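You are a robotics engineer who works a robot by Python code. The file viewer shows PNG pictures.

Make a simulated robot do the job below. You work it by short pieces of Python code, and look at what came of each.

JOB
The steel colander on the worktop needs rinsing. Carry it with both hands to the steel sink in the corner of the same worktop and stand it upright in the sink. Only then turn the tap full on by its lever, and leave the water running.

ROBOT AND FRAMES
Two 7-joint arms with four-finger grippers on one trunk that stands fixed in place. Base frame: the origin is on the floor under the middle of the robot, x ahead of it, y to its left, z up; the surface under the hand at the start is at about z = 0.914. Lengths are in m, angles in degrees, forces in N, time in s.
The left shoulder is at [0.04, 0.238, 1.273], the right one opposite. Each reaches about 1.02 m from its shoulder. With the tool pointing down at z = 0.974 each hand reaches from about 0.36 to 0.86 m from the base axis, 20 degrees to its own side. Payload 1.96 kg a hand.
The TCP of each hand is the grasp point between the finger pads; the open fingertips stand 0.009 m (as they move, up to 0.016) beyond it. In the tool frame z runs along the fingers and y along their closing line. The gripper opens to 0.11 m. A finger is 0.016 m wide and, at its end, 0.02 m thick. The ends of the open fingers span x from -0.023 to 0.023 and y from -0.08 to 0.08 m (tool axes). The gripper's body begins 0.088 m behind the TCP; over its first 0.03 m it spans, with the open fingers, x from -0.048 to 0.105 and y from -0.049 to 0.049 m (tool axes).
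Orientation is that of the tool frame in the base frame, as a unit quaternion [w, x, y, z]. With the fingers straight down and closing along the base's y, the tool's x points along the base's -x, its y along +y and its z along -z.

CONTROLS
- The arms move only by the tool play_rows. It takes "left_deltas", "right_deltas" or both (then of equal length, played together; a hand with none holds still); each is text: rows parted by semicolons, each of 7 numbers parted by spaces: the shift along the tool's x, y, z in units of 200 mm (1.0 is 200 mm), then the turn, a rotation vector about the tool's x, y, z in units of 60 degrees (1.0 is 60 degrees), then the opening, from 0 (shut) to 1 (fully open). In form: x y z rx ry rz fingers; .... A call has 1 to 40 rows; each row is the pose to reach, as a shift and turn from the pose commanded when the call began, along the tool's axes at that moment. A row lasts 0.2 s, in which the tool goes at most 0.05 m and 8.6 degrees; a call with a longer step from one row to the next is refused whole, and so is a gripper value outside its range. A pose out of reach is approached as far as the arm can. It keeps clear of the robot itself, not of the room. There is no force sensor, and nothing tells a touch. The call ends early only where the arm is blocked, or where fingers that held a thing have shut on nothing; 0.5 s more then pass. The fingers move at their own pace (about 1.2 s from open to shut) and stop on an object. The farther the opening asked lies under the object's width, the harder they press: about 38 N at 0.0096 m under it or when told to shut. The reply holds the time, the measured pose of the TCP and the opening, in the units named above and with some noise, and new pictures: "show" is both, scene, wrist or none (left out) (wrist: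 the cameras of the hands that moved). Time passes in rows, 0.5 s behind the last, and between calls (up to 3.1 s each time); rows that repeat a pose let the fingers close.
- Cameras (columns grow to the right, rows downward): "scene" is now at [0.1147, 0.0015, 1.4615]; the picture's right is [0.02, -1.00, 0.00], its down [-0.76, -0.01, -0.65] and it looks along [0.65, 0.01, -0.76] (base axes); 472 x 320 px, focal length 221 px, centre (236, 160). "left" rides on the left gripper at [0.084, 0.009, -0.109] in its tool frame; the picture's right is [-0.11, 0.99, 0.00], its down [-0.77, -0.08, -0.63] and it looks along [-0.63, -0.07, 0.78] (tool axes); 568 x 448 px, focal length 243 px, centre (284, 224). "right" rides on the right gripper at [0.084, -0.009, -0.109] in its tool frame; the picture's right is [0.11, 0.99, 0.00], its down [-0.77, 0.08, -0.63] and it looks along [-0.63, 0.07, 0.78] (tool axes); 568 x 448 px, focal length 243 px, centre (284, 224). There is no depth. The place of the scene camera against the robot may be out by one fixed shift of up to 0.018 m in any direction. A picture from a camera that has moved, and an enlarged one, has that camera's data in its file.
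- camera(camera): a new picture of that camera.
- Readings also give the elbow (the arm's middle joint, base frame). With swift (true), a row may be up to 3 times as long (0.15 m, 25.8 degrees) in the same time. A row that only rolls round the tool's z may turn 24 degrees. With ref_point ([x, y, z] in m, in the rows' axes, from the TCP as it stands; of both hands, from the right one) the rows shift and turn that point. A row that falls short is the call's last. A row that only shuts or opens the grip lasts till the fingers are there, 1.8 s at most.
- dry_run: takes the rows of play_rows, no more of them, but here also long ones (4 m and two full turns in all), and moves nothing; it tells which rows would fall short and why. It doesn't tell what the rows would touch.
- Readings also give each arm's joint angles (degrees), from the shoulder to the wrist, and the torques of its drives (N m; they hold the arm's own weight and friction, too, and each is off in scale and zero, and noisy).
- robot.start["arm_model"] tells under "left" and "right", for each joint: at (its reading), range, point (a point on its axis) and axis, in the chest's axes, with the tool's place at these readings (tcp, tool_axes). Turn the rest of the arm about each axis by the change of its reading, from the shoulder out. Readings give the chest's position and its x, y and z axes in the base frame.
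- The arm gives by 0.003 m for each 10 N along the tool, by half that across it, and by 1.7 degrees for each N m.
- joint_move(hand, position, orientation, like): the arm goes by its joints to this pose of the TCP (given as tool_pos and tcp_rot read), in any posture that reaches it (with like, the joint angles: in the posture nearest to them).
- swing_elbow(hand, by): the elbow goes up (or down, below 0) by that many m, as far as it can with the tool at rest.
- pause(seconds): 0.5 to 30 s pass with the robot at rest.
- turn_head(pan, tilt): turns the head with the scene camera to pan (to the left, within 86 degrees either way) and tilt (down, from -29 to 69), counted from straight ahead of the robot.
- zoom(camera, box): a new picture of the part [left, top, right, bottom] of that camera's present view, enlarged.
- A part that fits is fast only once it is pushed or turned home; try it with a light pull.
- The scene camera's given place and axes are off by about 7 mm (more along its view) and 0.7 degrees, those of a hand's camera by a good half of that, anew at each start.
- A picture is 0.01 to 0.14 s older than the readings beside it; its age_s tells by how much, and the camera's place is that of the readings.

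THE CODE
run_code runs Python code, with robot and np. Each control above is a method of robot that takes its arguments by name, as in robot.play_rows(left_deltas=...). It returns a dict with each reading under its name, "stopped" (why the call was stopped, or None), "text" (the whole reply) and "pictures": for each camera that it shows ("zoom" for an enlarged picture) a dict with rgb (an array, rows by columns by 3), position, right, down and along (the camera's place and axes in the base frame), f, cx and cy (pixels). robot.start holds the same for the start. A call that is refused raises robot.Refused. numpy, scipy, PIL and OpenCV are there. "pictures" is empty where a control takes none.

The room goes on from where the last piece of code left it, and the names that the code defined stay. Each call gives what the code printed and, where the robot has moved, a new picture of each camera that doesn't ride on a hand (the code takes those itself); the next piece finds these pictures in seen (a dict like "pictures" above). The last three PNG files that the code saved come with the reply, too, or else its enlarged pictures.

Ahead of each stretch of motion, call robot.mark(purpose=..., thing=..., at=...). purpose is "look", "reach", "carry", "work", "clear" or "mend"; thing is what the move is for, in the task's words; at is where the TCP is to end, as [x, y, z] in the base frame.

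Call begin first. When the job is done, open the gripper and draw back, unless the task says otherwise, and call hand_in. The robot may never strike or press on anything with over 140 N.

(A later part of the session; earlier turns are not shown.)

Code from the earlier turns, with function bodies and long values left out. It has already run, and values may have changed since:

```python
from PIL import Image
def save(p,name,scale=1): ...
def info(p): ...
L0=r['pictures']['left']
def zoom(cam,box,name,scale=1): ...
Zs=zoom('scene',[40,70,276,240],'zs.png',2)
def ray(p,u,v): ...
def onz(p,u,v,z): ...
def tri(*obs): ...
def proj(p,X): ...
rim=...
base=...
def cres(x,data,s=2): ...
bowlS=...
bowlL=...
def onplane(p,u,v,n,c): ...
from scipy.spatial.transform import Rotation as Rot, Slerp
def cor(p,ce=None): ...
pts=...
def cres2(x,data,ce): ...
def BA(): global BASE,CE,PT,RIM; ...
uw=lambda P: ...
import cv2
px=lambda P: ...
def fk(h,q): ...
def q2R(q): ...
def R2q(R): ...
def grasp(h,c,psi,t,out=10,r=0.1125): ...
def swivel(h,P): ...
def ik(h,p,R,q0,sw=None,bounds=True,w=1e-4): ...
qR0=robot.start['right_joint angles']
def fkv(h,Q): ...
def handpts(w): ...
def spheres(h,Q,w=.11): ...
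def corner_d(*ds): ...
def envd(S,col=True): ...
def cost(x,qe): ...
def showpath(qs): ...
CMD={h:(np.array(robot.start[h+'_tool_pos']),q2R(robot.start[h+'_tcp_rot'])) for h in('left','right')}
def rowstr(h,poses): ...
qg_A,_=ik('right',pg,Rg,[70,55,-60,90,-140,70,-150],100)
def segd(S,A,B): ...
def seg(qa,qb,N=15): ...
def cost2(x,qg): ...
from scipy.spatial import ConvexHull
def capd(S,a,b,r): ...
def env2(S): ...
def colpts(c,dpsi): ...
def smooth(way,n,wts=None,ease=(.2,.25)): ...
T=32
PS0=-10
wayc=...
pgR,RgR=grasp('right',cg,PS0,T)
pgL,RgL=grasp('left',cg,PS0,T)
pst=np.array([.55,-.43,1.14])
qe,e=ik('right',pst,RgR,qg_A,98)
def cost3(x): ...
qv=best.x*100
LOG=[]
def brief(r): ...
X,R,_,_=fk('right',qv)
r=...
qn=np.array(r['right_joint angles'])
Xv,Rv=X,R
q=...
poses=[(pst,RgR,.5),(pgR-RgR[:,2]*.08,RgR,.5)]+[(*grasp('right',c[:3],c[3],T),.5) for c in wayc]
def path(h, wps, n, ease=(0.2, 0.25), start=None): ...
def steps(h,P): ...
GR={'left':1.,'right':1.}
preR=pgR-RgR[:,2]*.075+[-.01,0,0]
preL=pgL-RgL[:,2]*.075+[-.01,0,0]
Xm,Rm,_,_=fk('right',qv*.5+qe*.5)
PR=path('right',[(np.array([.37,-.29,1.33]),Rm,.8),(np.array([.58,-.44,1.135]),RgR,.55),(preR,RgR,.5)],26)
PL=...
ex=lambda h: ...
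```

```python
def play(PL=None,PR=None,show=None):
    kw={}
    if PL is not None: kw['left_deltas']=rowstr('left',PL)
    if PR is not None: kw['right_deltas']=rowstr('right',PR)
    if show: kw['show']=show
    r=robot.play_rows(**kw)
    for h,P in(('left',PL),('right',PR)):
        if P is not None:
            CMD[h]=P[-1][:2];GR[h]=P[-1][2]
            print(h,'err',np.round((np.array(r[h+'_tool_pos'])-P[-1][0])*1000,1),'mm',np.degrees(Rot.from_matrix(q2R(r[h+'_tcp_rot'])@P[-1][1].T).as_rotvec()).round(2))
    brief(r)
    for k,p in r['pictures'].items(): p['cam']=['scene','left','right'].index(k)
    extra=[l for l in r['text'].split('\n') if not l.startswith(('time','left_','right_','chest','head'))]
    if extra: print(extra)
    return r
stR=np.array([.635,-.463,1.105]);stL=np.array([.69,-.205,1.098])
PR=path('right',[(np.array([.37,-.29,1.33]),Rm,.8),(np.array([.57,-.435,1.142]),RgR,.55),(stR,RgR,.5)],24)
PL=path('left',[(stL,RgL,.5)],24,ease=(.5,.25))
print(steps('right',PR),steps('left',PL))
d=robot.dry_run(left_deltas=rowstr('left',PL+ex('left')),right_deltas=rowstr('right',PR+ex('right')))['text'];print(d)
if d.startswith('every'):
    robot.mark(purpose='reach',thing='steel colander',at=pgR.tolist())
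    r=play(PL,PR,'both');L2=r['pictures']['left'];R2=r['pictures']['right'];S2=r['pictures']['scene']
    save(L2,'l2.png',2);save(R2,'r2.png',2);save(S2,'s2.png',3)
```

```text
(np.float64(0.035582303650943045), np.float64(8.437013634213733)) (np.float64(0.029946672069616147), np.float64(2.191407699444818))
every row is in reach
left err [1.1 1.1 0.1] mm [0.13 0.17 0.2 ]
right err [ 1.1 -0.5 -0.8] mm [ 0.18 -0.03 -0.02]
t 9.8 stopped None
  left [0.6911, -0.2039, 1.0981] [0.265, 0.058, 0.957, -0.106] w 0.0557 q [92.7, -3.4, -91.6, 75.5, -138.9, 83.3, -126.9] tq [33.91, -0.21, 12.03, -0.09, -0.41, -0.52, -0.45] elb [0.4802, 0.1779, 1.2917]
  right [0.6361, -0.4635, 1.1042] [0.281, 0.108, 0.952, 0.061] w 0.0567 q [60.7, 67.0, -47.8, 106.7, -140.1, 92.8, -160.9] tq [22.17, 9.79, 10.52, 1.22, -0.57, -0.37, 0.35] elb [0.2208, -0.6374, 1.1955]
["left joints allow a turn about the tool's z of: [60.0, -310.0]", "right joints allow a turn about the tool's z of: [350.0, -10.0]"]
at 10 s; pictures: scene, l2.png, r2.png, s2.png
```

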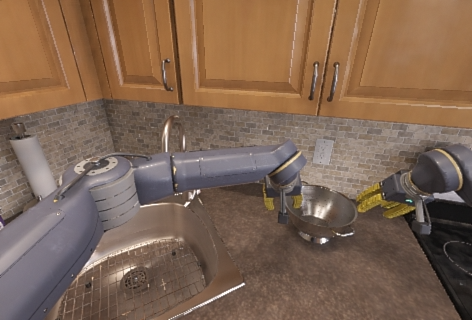

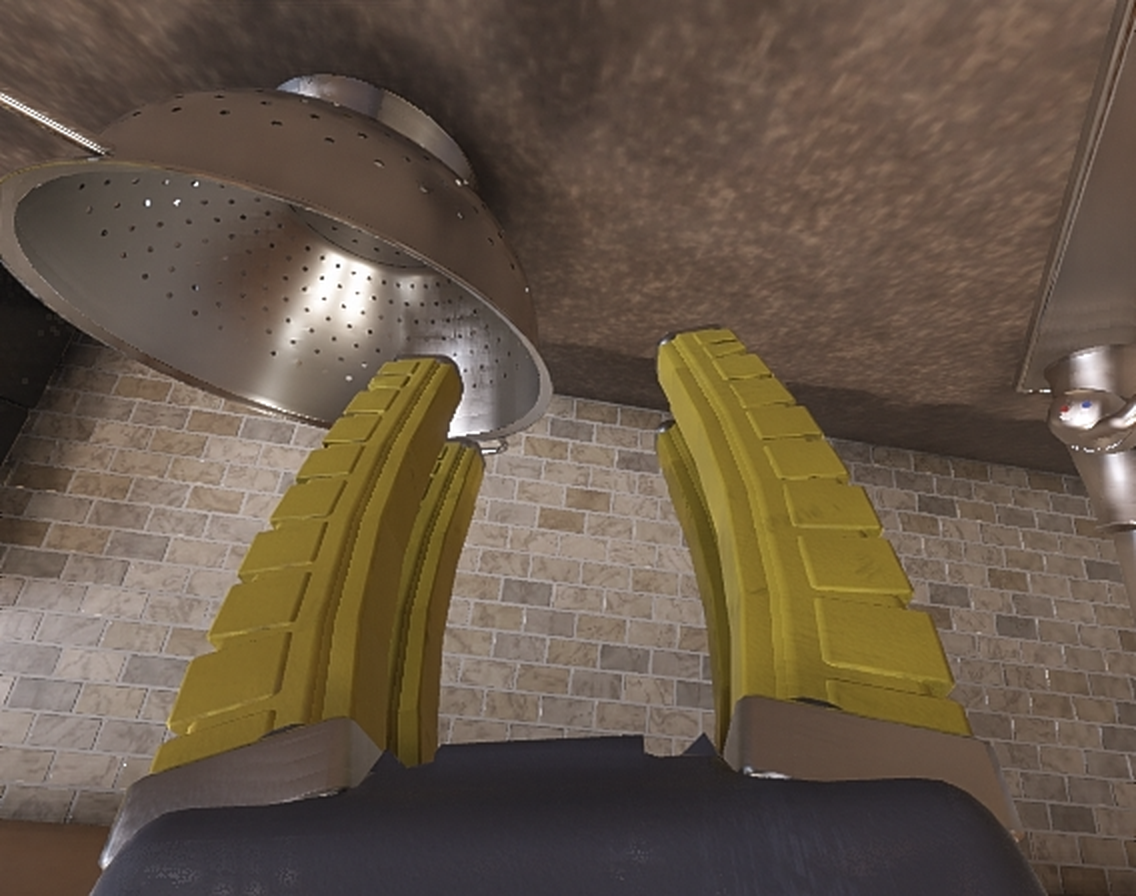

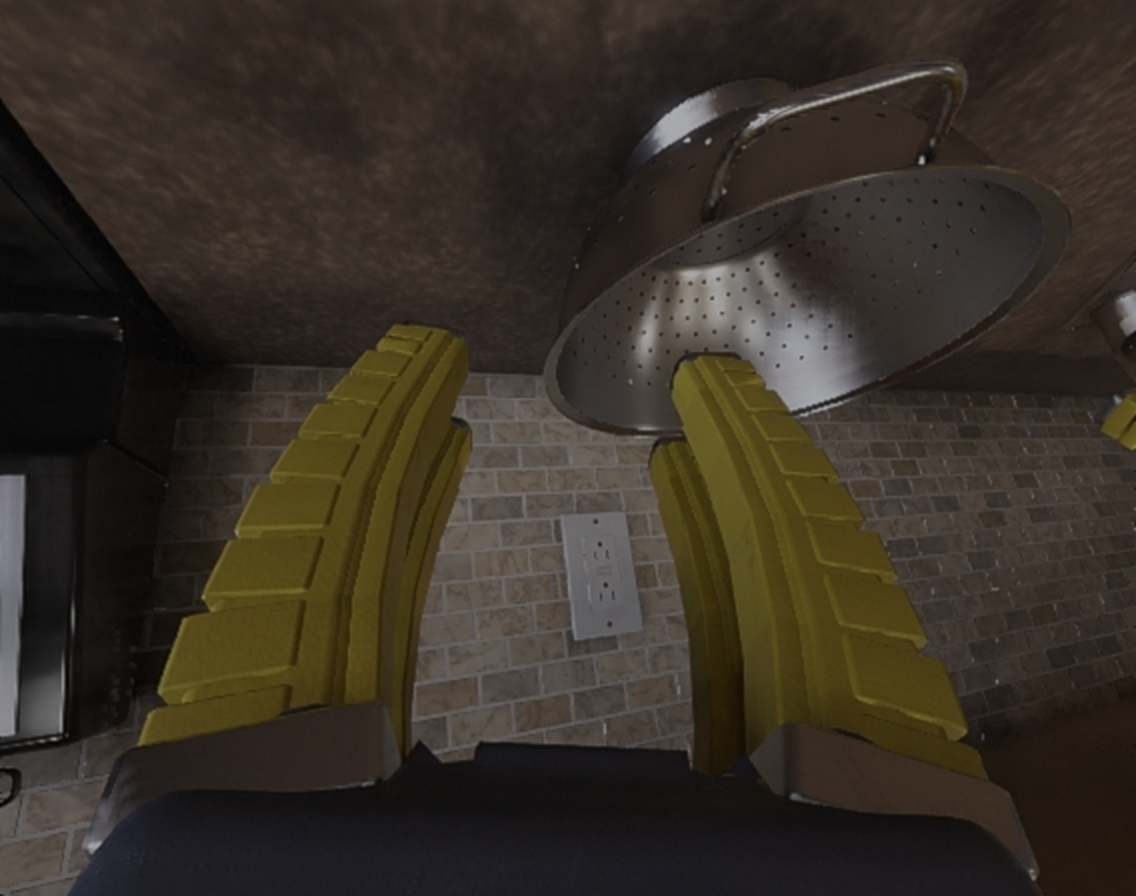

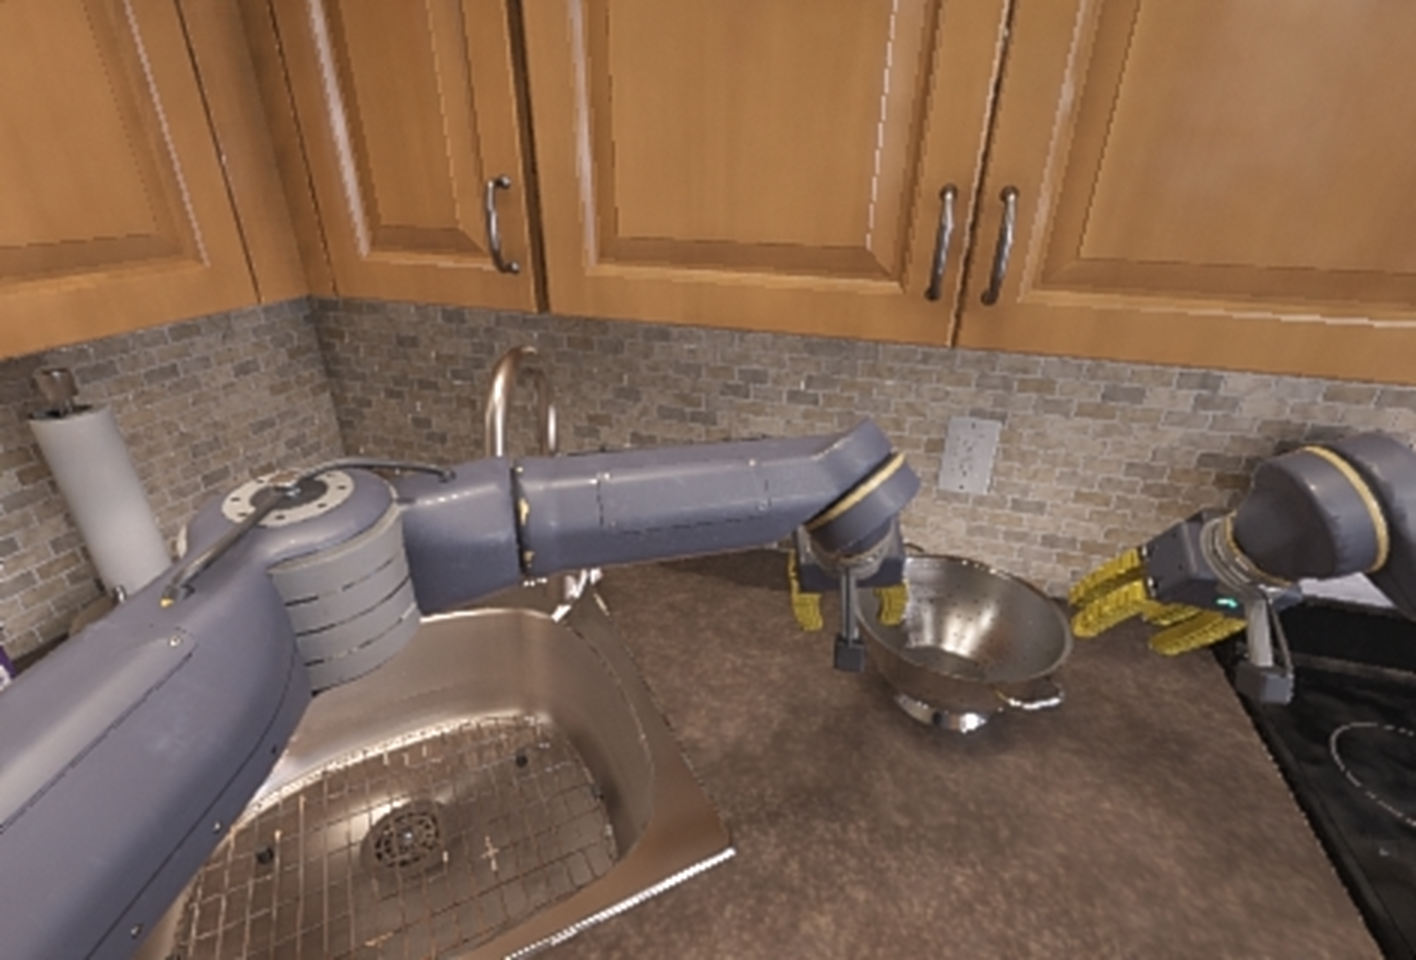

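```python
rim.append((L2,[(0,178),(50,163),(110,159),(200,170),(300,195),(400,235),(480,288),(530,342),(553,390),(540,420),(500,438),(0,261),(60,317),(130,358),(200,390),(270,414),(325,428)]))
rim.append((R2,[(544,378),(560,332),(620,279),(700,231),(800,190),(900,168),(980,166),(1040,182),(1071,222),(1050,275),(990,330),(900,378),(810,413),(560,412),(610,433),(660,436)]))
base.append((L2,[(280,88),(325,73),(380,86),(430,117),(462,152),(476,185)]))
base.append((R2,[(626,170),(650,128),(700,93),(755,78),(790,87)]))
pts['nh'].append((R2,750,125))
_z=zoom
def zoom(cam,box,name,scale=2):
    r=robot.zoom(camera=cam,box=box); p=r['pictures']['zoom']; p['cam']=['scene','left','right'].index(cam); save(p,name,scale); return p
ZL2t=zoom('left',[490,160,568,280],'zl2t.png')
BA()
def overlay(p,sets,name,s=2):
    im=cv2.resize(np.asarray(p['rgb']).astype('uint8'),None,fx=s,fy=s,interpolation=cv2.INTER_CUBIC)
    for P,c in sets:
        for u,v in np.atleast_2d(proj(cor(p),P))*s:
            if abs(u)<1e4 and abs(v)<1e4: cv2.circle(im,(int(u),int(v)),2,c,-1)
    Image.fromarray(im).save(name)
circ=lambda c,z,r:np.array([[c[0]+r*np.cos(a),c[1]+r*np.sin(a),z] for a in np.linspace(0,2*np.pi,73)])
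for p,n in((L2,'ol.png'),(R2,'or.png')): overlay(p,[(circ(RIM,RIM[2],RIM[3]),(255,0,0)),(circ(RIM,.914,.062),(0,255,0))],n)
```

```text
[[-0.004 -0.008  0.01  -0.02   0.003 -0.012]
 [ 0.001 -0.    -0.009  0.011  0.014  0.002]
 [ 0.002 -0.001 -0.004  0.005  0.007 -0.003]]
col [ 0.743 -0.354  1.038  0.12   0.061  0.913] [0.002 0.002 0.001 0.    0.    0.002] rms 1.164154153960288
drain [0.727 0.312 0.735] [0.003 0.003 0.003] [[2.0, -2.0], [1.0, -1.0], [0.0, -1.0], [-0.0, 0.0]]
FR [ 0.554 -0.073  0.916] [0.002 0.002 0.002] [[0.0, -1.0], [2.0, -8.0], [0.0, -1.0]]
FL [0.333 0.461 0.918] [0.002 0.003 0.002] [[2.0, 0.0], [3.0, -0.0]]
corner [ 0.455 -0.022  0.915] [0.002 0.002 0.002] [[0.0, -1.0], [2.0, -11.0], [-2.0, 2.0]]
tip [0.855 0.125 0.964] [0.003 0.002 0.002] [[-0.0, -1.0], [-1.0, -1.0], [-1.0, 3.0], [-1.0, 4.0]]
bend [0.889 0.101 0.973] [0.003 0.002 0.002] [[0.0, -2.0], [-1.0, -4.0], [-1.0, 7.0], [-3.0, 5.0]]
red [0.922 0.068 0.985] [0.006 0.002 0.003] [[1.0, -2.0], [0.0, -1.0], [-0.0, 1.0]]
blue [0.917 0.075 0.984] [0.006 0.002 0.004] [[1.0, -3.0], [0.0, -1.0], [-1.0, 1.0]]
wallc [1.408 0.601 0.913] [0.007 0.005 0.002] [[1.0, -1.0], [1.0, -0.0]]
footR [0.841 0.191 0.74 ] [0.008 0.003 0.008] [[-0.0, -3.0], [0.0, -1.0], [1.0, 1.0]]
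bumpR [0.763 0.078 0.751] [0.005 0.002 0.006] [[-1.0, -2.0], [0.0, -0.0], [1.0, 1.0]]
bumpL [0.596 0.516 0.727] [0.006 0.008 0.011] [[1.0, -0.0], [1.0, -0.0]]
nh [ 0.603 -0.401  1.035] [0.002 0.002 0.002] [[-2.0, -1.0], [6.0, -5.0], [5.0, 1.0], [-0.0, 0.0]]
fh [ 0.886 -0.354  1.035] [0.002 0.002 0.001] [[0.0, 0.0], [0.0, -0.0], [0.0, 3.0], [0.0, 4.0]]
spout [0.778 0.168 1.094] [0.005 0.002 0.003] [[1.0, -0.0], [1.0, 2.0], [0.0, 4.0]]
collar [0.982 0.131 1.045] [0.003 0.003 0.002] [[0.0, -2.0], [0.0, -1.0], [-0.0, 1.0]]
at 10 s; pictures: zl2t.png, ol.png, or.png
```

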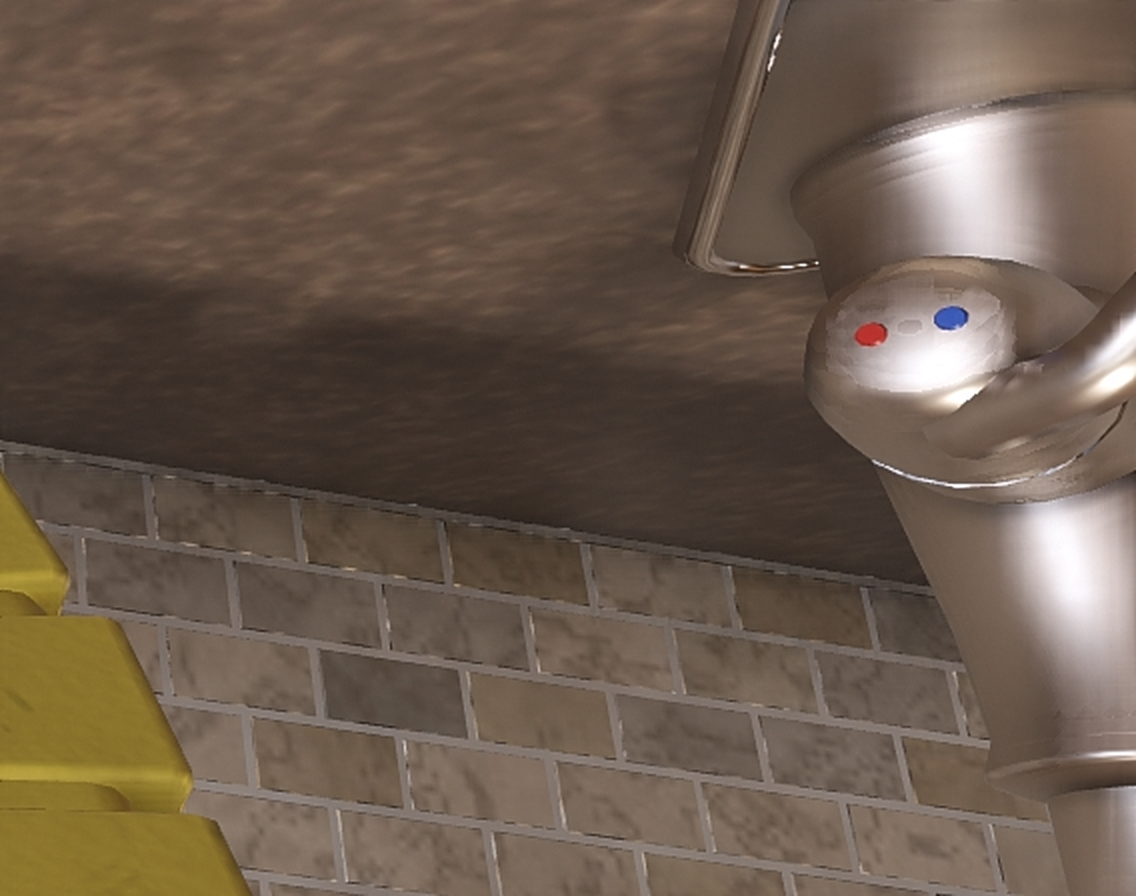

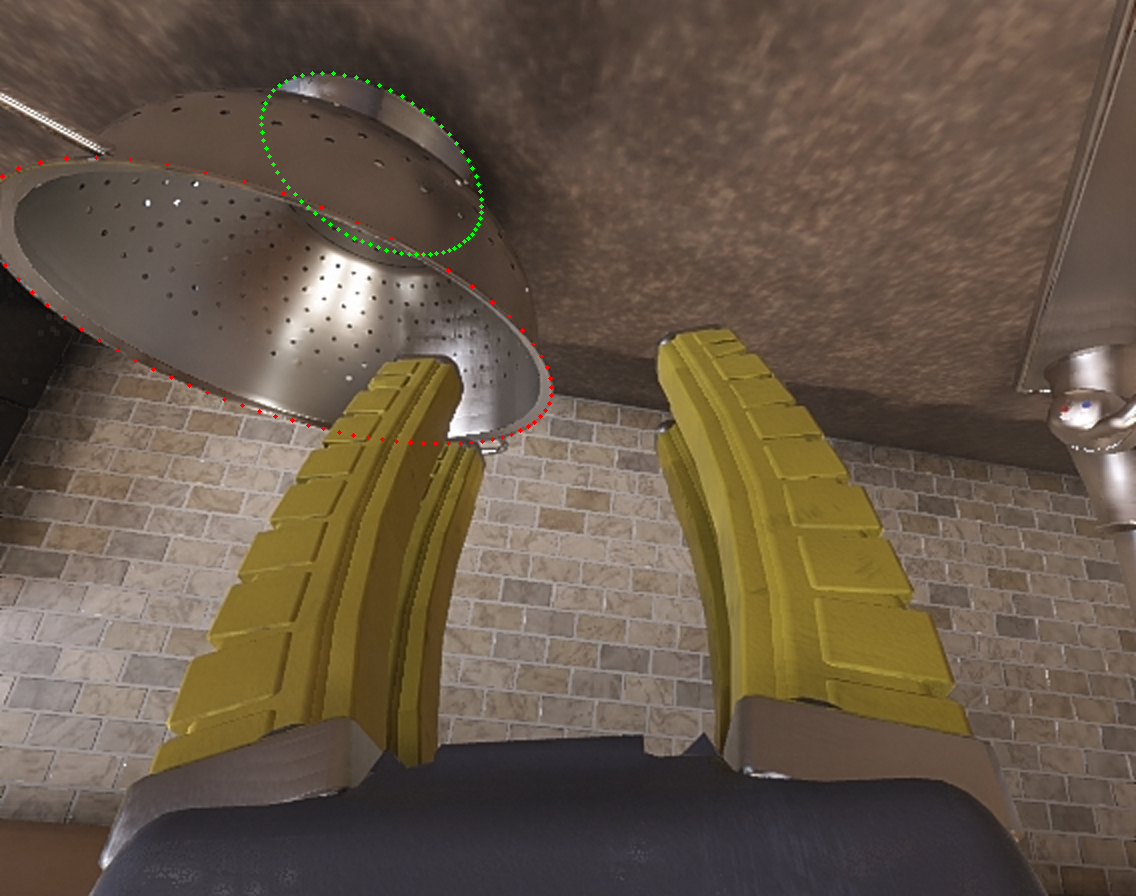

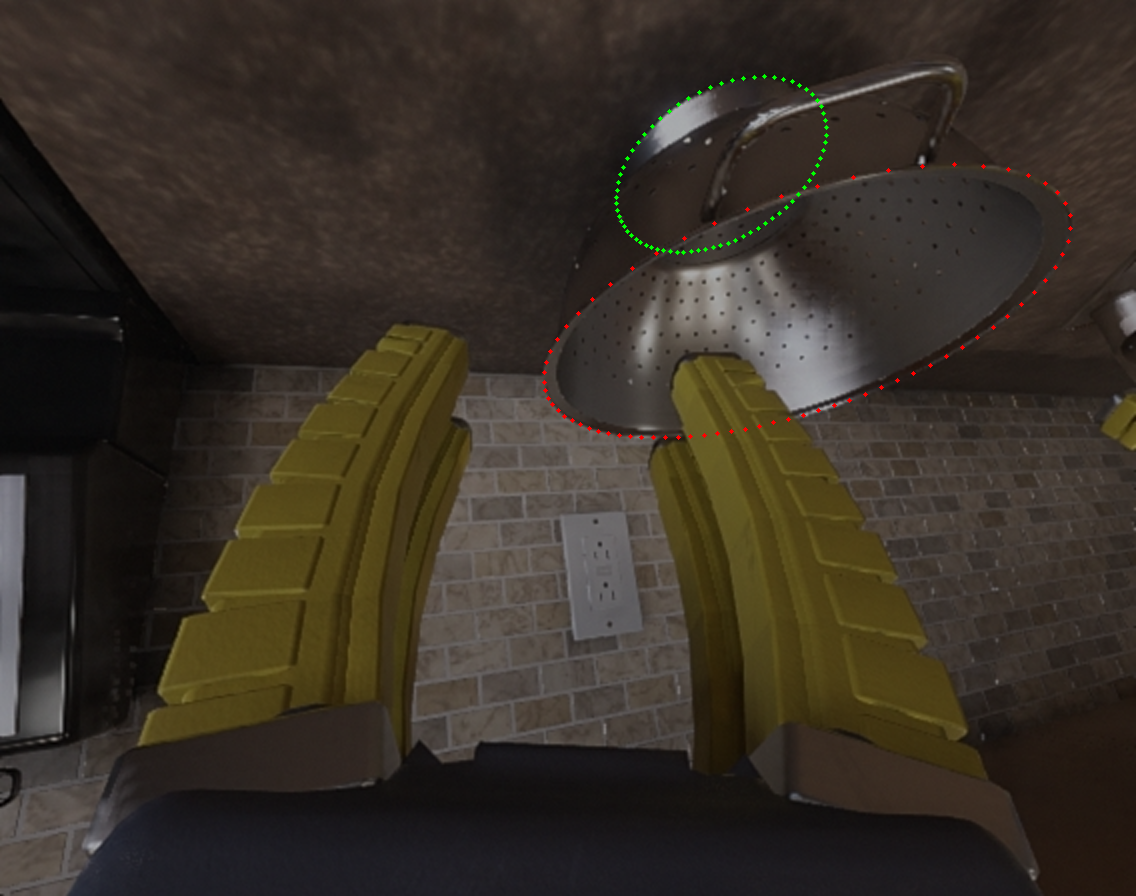

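```python
pts['red'].append((ZL2t,871,334));pts['blue'].append((ZL2t,951,317))
C0=RIM[:2].copy();cg=np.r_[C0,1.019];RG=.112
pgR,RgR=grasp('right',cg,PS0,T,r=RG);pgL,RgL=grasp('left',cg,PS0,T,r=RG)
PR=path('right',[(pgR-RgR[:,2]*.062+[-.004,0,0],RgR,.45),(pgR,RgR,.36)],10)
PL=path('left',[(pgL-RgL[:,2]*.06,RgL,.45),(pgL,RgL,.36)],10)
print(steps('right',PR),steps('left',PL))
d=robot.dry_run(left_deltas=rowstr('left',PL+ex('left')),right_deltas=rowstr('right',PR+ex('right')))['text'];print(d)
if d.startswith('every'):
    robot.mark(purpose='reach',thing='steel colander',at=pgR.tolist())
    r=play(PL,PR,'both');L3=r['pictures']['left'];R3=r['pictures']['right'];S3=r['pictures']['scene'];r_open=r
    for p,n,g in((L3,'ol.png',pgL),(R3,'or.png',pgR)): overlay(p,[(circ(RIM,RIM[2],RIM[3]),(255,0,0)),(circ(RIM,.914,.061),(0,255,0)),(g,(0,255,255))],n)
    Z3=zoom('scene',[250,150,410,260],'z3.png')
```

```text
(np.float64(0.01560061939832052), np.float64(0.0)) (np.float64(0.01467468681002115), np.float64(0.0))
every row is in reach
left err [1.1 1.1 1. ] mm [ 0.32 -0.09  0.28]
right err [-0.1 -0.2 -0.4] mm [-0.08  0.2   0.15]
t 12.2 stopped None
  left [0.7631, -0.2426, 1.02] [0.267, 0.058, 0.956, -0.104] w 0.0407 q [84.8, -14.2, -91.7, 47.5, -135.5, 71.1, -138.2] tq [34.95, -2.09, 9.28, 0.7, -0.32, -0.54, -0.4] elb [0.4582, 0.095, 1.232]
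  right [0.723, -0.4645, 1.0186] [0.279, 0.106, 0.952, 0.059] w 0.0413 q [63.9, 58.2, -59.9, 88.9, -137.9, 78.1, -161.2] tq [26.7, 8.99, 11.1, 2.34, -0.49, -0.57, 0.34] elb [0.2775, -0.6019, 1.1748]
["left joints allow a turn about the tool's z of: [40.0, -320.0]", "right joints allow a turn about the tool's z of: [350.0, -20.0]"]
at 12 s; pictures: scene, ol.png, or.png, z3.png
```

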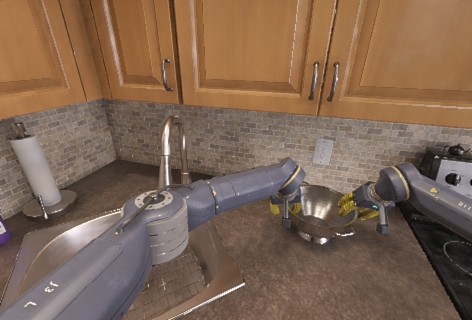

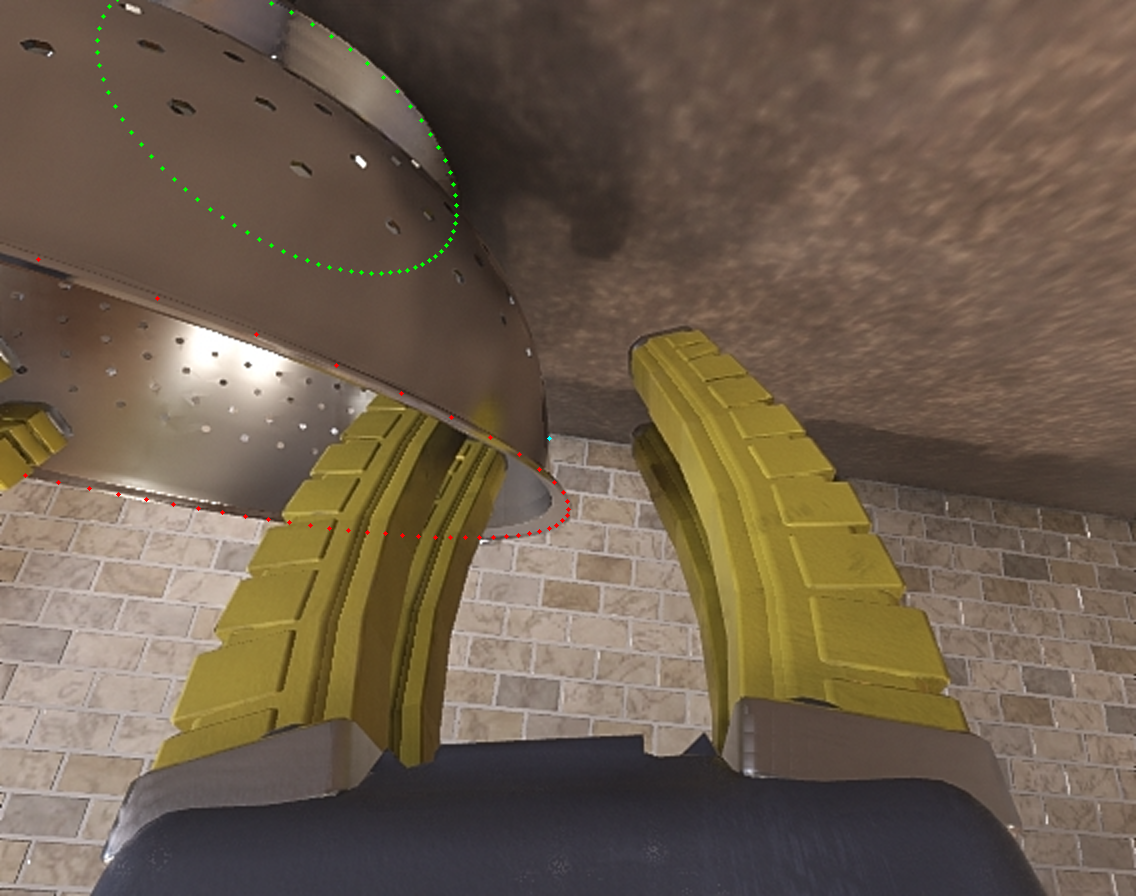

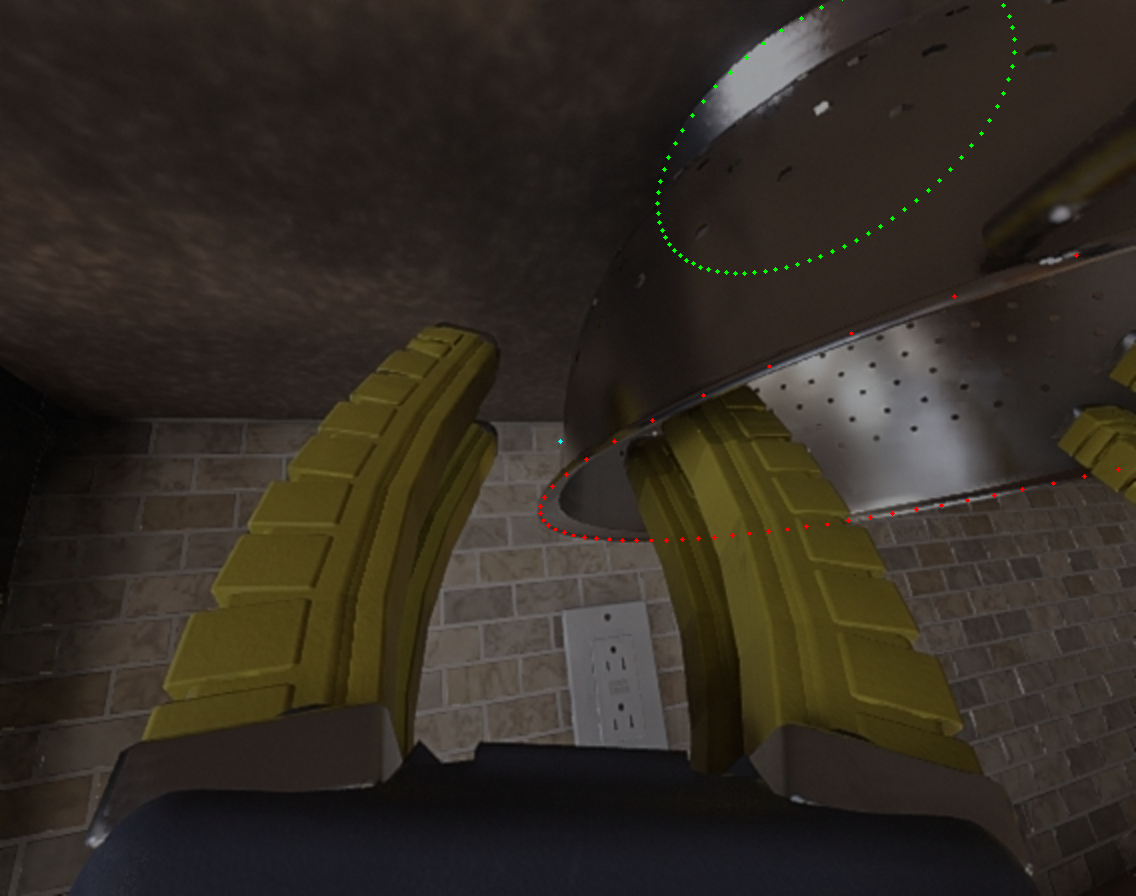

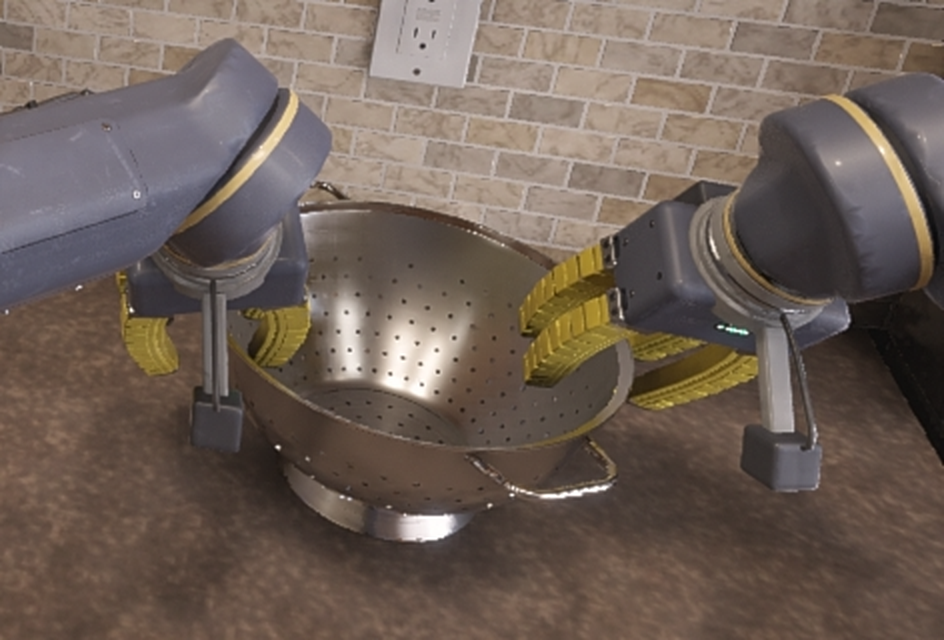

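```python
lat=np.array([-np.sin(np.radians(PS0)),np.cos(np.radians(PS0)),0])
cg=cg-lat*.002;RG=.109
pgR,RgR=grasp('right',cg,PS0,T,r=RG);pgL,RgL=grasp('left',cg,PS0,T,r=RG)
robot.mark(purpose='reach',thing='steel colander',at=pgR.tolist())
r=play([(pgL,RgL,.25),(pgL,RgL,0)],[(pgR,RgR,.25),(pgR,RgR,0)],'both');r_shut=r
L4=r['pictures']['left'];R4=r['pictures']['right'];save(L4,'l4.png',2);save(R4,'r4.png',2);Z4=zoom('scene',[250,150,410,260],'z4.png')
```

```text
left err [-0.9 -1.   0.7] mm [-0.21 -0.02  0.49]
right err [-0.3  2.   1.8] mm [0.27 0.06 0.13]
t 13.4 stopped None
  left [0.7602, -0.2496, 1.0197] [0.267, 0.055, 0.956, -0.108] w 0.0013 q [84.7, -15.0, -91.5, 46.7, -135.4, 70.9, -137.7] tq [32.36, 0.96, 8.02, -0.06, -0.73, -0.18, -0.64] elb [0.4577, 0.0913, 1.2333]
  right [0.723, -0.4613, 1.0208] [0.28, 0.107, 0.952, 0.062] w 0.0007 q [64.0, 58.1, -59.8, 89.2, -138.0, 78.3, -160.9] tq [26.16, 11.05, 10.57, -1.51, -1.04, -0.25, 0.08] elb [0.2775, -0.6019, 1.1748]
["left joints allow a turn about the tool's z of: [40.0, -320.0]", "right joints allow a turn about the tool's z of: [350.0, -20.0]"]
at 13 s; pictures: scene, l4.png, r4.png, z4.png
```

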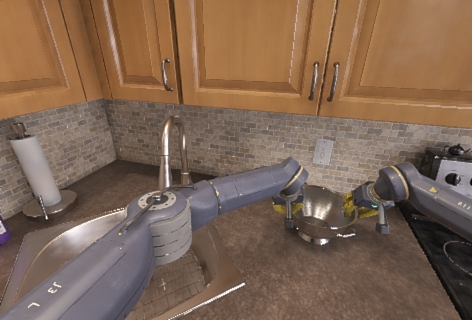

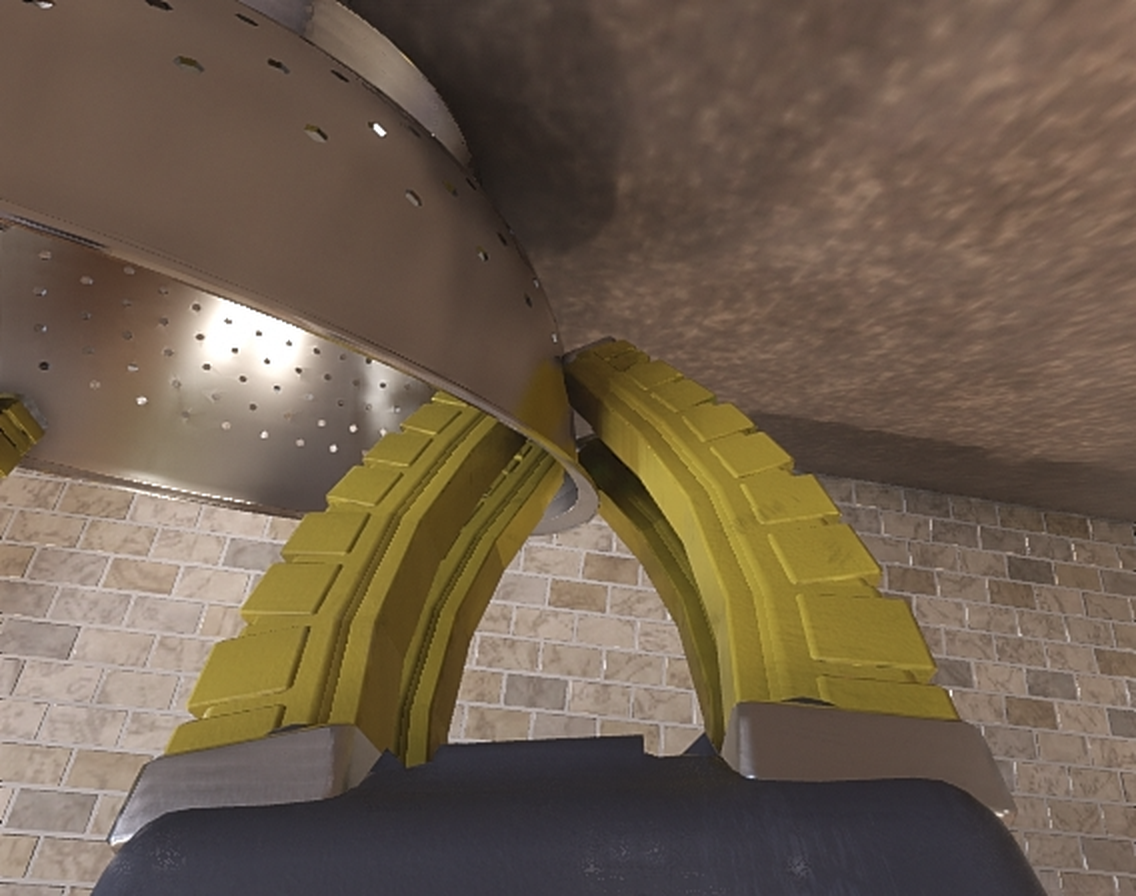

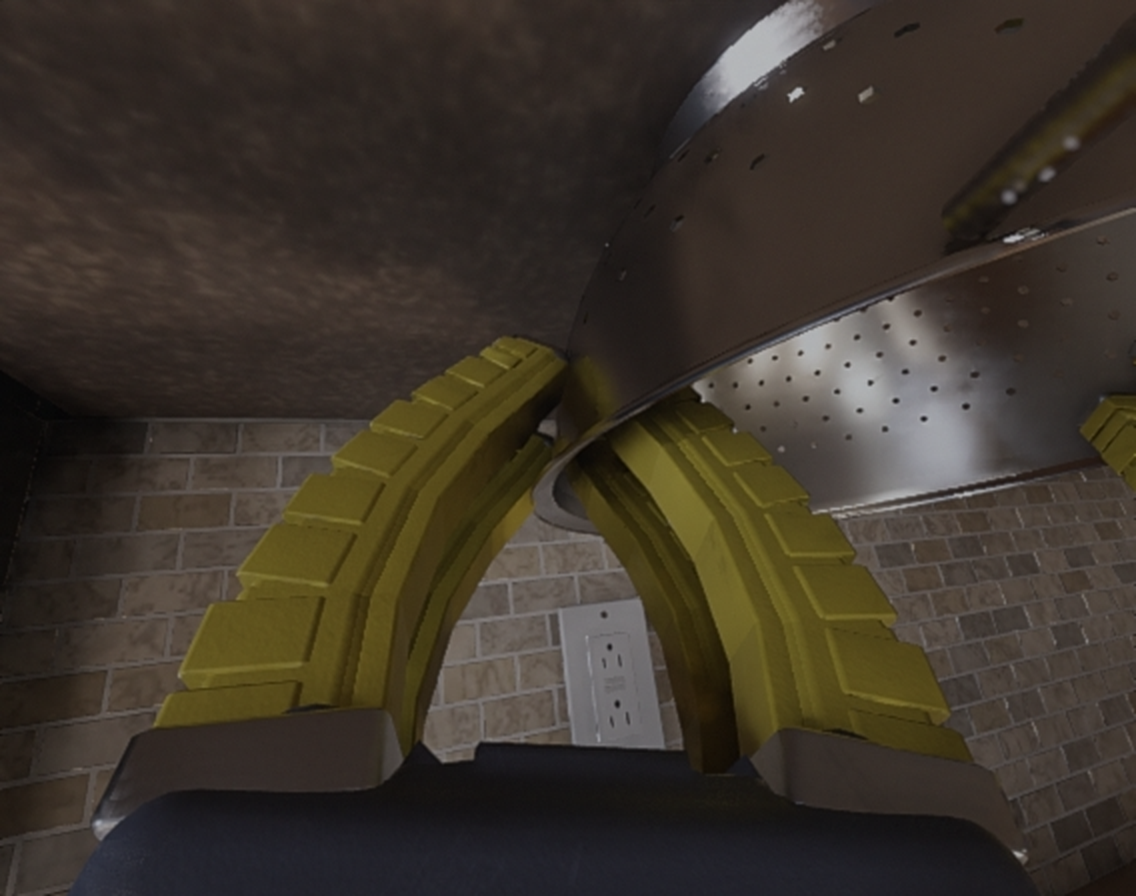

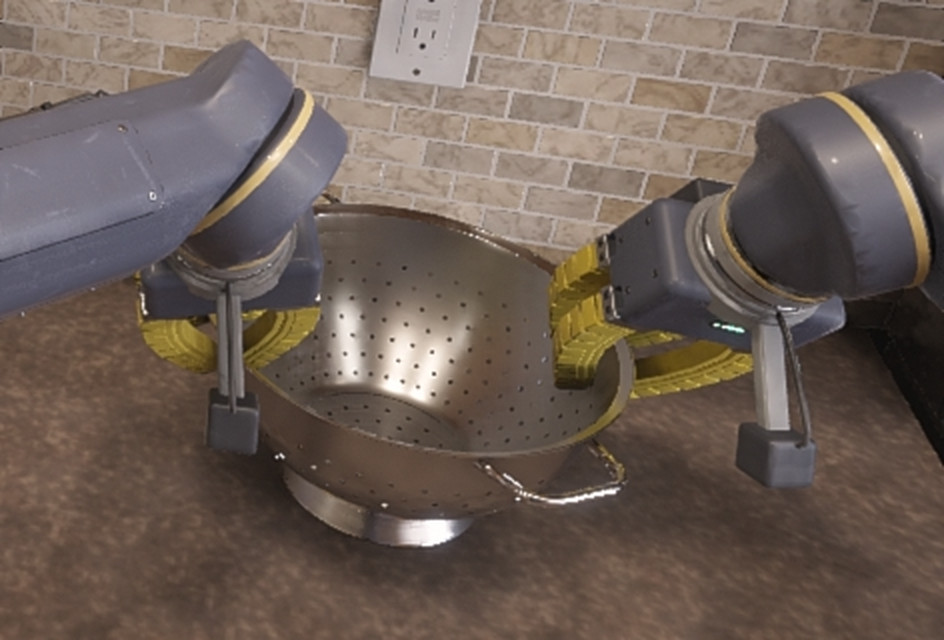

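```python
pl,Rl=np.array(r['left_tool_pos']),q2R(r['left_tcp_rot'])
for u,v in [(565,360),(620,340),(680,378),(745,415),(795,465),(838,515),(880,572),(935,670),(955,715),(1010,810),(640,460),(700,560),(735,700)]:
    print((u,v),Rl.T@(onplane(L4,u/2,v/2,Rl[:,0],pl@Rl[:,0]+.023)-pl))
def handpts(w):
    o=w/2+.018
    P=[(x,s*y,z) for x in(-.023,.023) for s in(-1,1) for y,z in((o,.012),(max(o,.042+w*.3),-.015),(max(o,.06+w*.1),-.045),(.063,-.07))]
    P+=[(x,y,z) for x in(-.048,.048) for y in(-.05,.05) for z in(-.088,-.15)]+[(x,y,z) for x in(.07,.105) for y in(-.026,.026) for z in(-.09,-.135)]
    return np.array(P)
BA()
U=PT['FL']-PT['FR'];U[2]=0;U/=np.linalg.norm(U);W=np.array([U[1],-U[0],0]);D=PT['drain'].copy()
BS=np.array([onz(cor(Zs),u/2,v/2,.917) for u,v in bowlS]);BL=np.array([onz(cor(L0),u/2,v/2,.917) for u,v in bowlL])
B=np.vstack([BS,BL])[:,:2];EQ=ConvexHull(B).equations
for cx_,cy_,ps in((.738,.212,5),(.738,.225,0),(.74,.235,0),(.735,.23,-5),(.735,.23,-10)):
  for z in(.9,.85):
    q,e=ik('right',*grasp('right',[cx_,cy_,z],ps,T,r=RG),qg_A,88);S,rr=spheres('right',q,0.)
    print(cx_,cy_,ps,z,q.round(),'spout off %.3f'%np.linalg.norm(PT['spout'][:2]-[cx_-.004,cy_]),' '.join('%s %.3f'%(k,(v-rr).min()) for k,v in env2(S).items() if (v-rr).min()<.07))
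```

```text
(565, 360) [ 0.023  0.002 -0.   ]
(620, 340) [0.023 0.017 0.008]
(680, 378) [ 0.023  0.028 -0.014]
(745, 415) [ 0.023  0.038 -0.03 ]
(795, 465) [ 0.023  0.042 -0.046]
(838, 515) [ 0.023  0.045 -0.058]
(880, 572) [ 0.023  0.046 -0.068]
(935, 670) [ 0.023  0.045 -0.082]
(955, 715) [ 0.023  0.045 -0.087]
(1010, 810) [ 0.023  0.044 -0.095]
(640, 460) [ 0.023  0.016 -0.041]
(700, 560) [ 0.023  0.022 -0.064]
(735, 700) [ 0.023  0.022 -0.084]
[[-0.004 -0.008  0.01  -0.021  0.004 -0.012]
 [ 0.     0.    -0.009  0.012  0.014  0.002]
 [ 0.002 -0.    -0.004  0.005  0.007 -0.003]]
col [ 0.742 -0.354  1.038  0.12   0.061  0.914] [0.002 0.002 0.001 0.    0.    0.001] rms 1.1562681396961865
drain [0.727 0.311 0.736] [0.003 0.003 0.003] [[1.0, -2.0], [1.0, -1.0], [0.0, -1.0], [-0.0, 0.0]]
FR [ 0.554 -0.074  0.916] [0.002 0.002 0.002] [[0.0, -1.0], [2.0, -8.0], [0.0, -1.0]]
FL [0.333 0.46  0.918] [0.002 0.003 0.002] [[2.0, -0.0], [3.0, -0.0]]
corner [ 0.455 -0.023  0.915] [0.002 0.002 0.002] [[0.0, -1.0], [2.0, -10.0], [-2.0, 2.0]]
tip [0.855 0.124 0.964] [0.003 0.002 0.002] [[-0.0, -1.0], [-1.0, -1.0], [-1.0, 3.0], [-1.0, 4.0]]
bend [0.889 0.1   0.973] [0.003 0.002 0.002] [[0.0, -2.0], [-1.0, -4.0], [-1.0, 7.0], [-3.0, 5.0]]
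red [0.923 0.068 0.984] [0.002 0.002 0.002] [[1.0, -1.0], [1.0, -3.0], [-0.0, 1.0], [-0.0, 1.0]]
blue [0.916 0.075 0.984] [0.002 0.002 0.002] [[1.0, -2.0], [0.0, -3.0], [-1.0, 2.0], [-0.0, 1.0]]
wallc [1.407 0.599 0.913] [0.007 0.005 0.002] [[1.0, -1.0], [1.0, -0.0]]
footR [0.841 0.19  0.74 ] [0.007 0.003 0.008] [[-0.0, -3.0], [0.0, -1.0], [1.0, 1.0]]
bumpR [0.762 0.078 0.751] [0.005 0.002 0.006] [[-1.0, -2.0], [0.0, -0.0], [1.0, 1.0]]
bumpL [0.597 0.516 0.726] [0.006 0.008 0.011] [[1.0, -0.0], [1.0, -0.0]]
nh [ 0.603 -0.401  1.035] [0.001 0.002 0.002] [[-2.0, -1.0], [6.0, -5.0], [4.0, 1.0], [-0.0, 0.0]]
fh [ 0.885 -0.355  1.035] [0.002 0.002 0.001] [[0.0, 0.0], [0.0, -1.0], [0.0, 3.0], [0.0, 4.0]]
spout [0.778 0.168 1.094] [0.005 0.002 0.003] [[1.0, -1.0], [1.0, 1.0], [0.0, 4.0]]
collar [0.982 0.13  1.045] [0.003 0.002 0.002] [[0.0, -2.0], [0.0, -1.0], [-0.0, 1.0]]
0.738 0.212 5 0.9 [  78.    4.  -99.   70. -145.   66. -121.] spout off 0.062 top 0.020 spout 0.064
0.738 0.212 5 0.85 [  74.    3. -100.   65. -146.   61. -119.] spout off 0.062 top 0.002
0.738 0.225 0 0.9 [  78.    2.  -99.   70. -149.   70. -115.] spout off 0.072 top 0.030 spout 0.064
0.738 0.225 0 0.85 [  74.    0. -101.   65. -150.   66. -113.] spout off 0.072 top 0.020
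0.74 0.235 0 0.9 [  78.    0.  -99.   68. -148.   70. -115.] spout off 0.079 top 0.037 spout 0.060
0.74 0.235 0 0.85 [  74.   -1. -101.   63. -149.   65. -114.] spout off 0.079 top 0.029
0.735 0.23 -5 0.9 [  78.    1. -100.   71. -153.   75. -109.] spout off 0.078 top 0.040
0.735 0.23 -5 0.85 [  74.   -1. -102.   67. -154.   70. -107.] spout off 0.078 top 0.032
0.735 0.23 -10 0.9 [  78.   -0. -100.   72. -155.   80. -105.] spout off 0.078 top 0.047
0.735 0.23 -10 0.85 [  74.   -2. -102.   67. -156.   75. -103.] spout off 0.078 top 0.040
at 13 s; pictures: none, as the robot has not moved
```

```python
def handpts(w):
    P=[(x,s*y,z) for x in(-.023,.023) for s in(-1,1) for y,z in((.019+w*.55,.012),(.03+w*.36,-.014),(.043+w*.16,-.046),(.047+w*.05,-.07))]
    P+=[(x,y,z) for x in(-.048,.048) for y in(-.05,.05) for z in(-.088,-.15)]+[(x,y,z) for x in(.07,.105) for y in(-.026,.026) for z in(-.09,-.135)]
    return np.array(P)
PS1=-3
wayc=[[cg[0],cg[1],cg[2],PS0],[cg[0]-.005,cg[1]+.003,1.048,PS0],[.665,-.225,1.06,-8],[.595,-.02,1.06,-5],[.585,.13,1.055,-4],[.64,.205,1.015,PS1],[.705,.218,.965,PS1],[.735,.218,.915,PS1],[.74,.217,.885,PS1]]
CP=smooth(wayc,30,[1,1,1,0])
mins={};qs={h:r[h+'_joint angles'] for h in('left','right')}
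for c in list(CP)+[np.array([.74,.217,.84,PS1])]:
    for k,v in env2(colpts(c[:3],c[3]-PS0)).items():
        if c[1]>-.3: mins['col '+k]=min(mins.get('col '+k,9),v.min())
    for h in qs:
        qs[h],e=ik(h,*grasp(h,c[:3],c[3],T,r=RG),qs[h],105);S,rr=spheres(h,qs[h],0.03)
        for k,v in env2(S).items(): mins[h+' '+k]=min(mins.get(h+' '+k,9),(v-rr).min())
print({k:round(float(v),3) for k,v in mins.items() if v<.08})
PL=[(*grasp('left',c[:3],c[3],T,r=RG),0) for c in CP];PR=[(*grasp('right',c[:3],c[3],T,r=RG),0) for c in CP]
print(steps('right',PR),steps('left',PL))
ex=lambda h:[(*grasp(h,[.74,.217,.835],PS1,T,r=RG),0)]
d=robot.dry_run(left_deltas=rowstr('left',PL+ex('left')),right_deltas=rowstr('right',PR+ex('right')))['text'];print(d)
if d.startswith('every') and min(mins.values())>.015:
    robot.mark(purpose='carry',thing='steel colander',at=grasp('right',[.74,.217,.85],PS1,T,r=RG)[0].tolist())
    r=play(PL,PR,'both');r_hov=r
    L5=r['pictures']['left'];R5=r['pictures']['right'];save(L5,'l5.png',2);save(R5,'r5.png',2);Z5=zoom('scene',[60,180,270,320],'z5.png')
```

```text
{'left top': 0.078, 'right top': 0.023, 'right cab': 0.048, 'right spout': 0.058, 'col top': 0.032, 'col spout': 0.021, 'col lever': 0.032}
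(np.float64(0.04048548342879116), np.float64(0.5956845739066835)) (np.float64(0.04180622576107831), np.float64(0.5956845739066846))
every row is in reach
left err [-2.  -1.4 -1.5] mm [-0.38  0.2   0.48]
right err [-1.8  2.1  0.8] mm [0.16 0.19 0.07]
t 19.8 stopped None
  left [0.7437, 0.3245, 0.8835] [0.271, -0.004, 0.958, -0.093] w 0.0005 q [73.9, 47.6, -94.3, 84.1, -128.2, 49.2, -145.3] tq [29.99, 5.85, 13.16, -0.83, -0.64, -0.51, -0.75] elb [0.3493, 0.5443, 1.1791]
  right [0.7325, 0.1102, 0.8858] [0.275, 0.049, 0.957, 0.078] w 0.0 q [78.8, 1.4, -103.8, 70.1, -148.0, 69.0, -108.2] tq [37.98, 0.9, 9.04, -1.29, -1.32, 0.43, 0.2] elb [0.4745, -0.2178, 1.1777]
["left joints allow a turn about the tool's z of: [60.0, -360.0]", "right joints allow a turn about the tool's z of: [290.0, -90.0]"]
at 20 s; pictures: scene, l5.png, r5.png, z5.png
```

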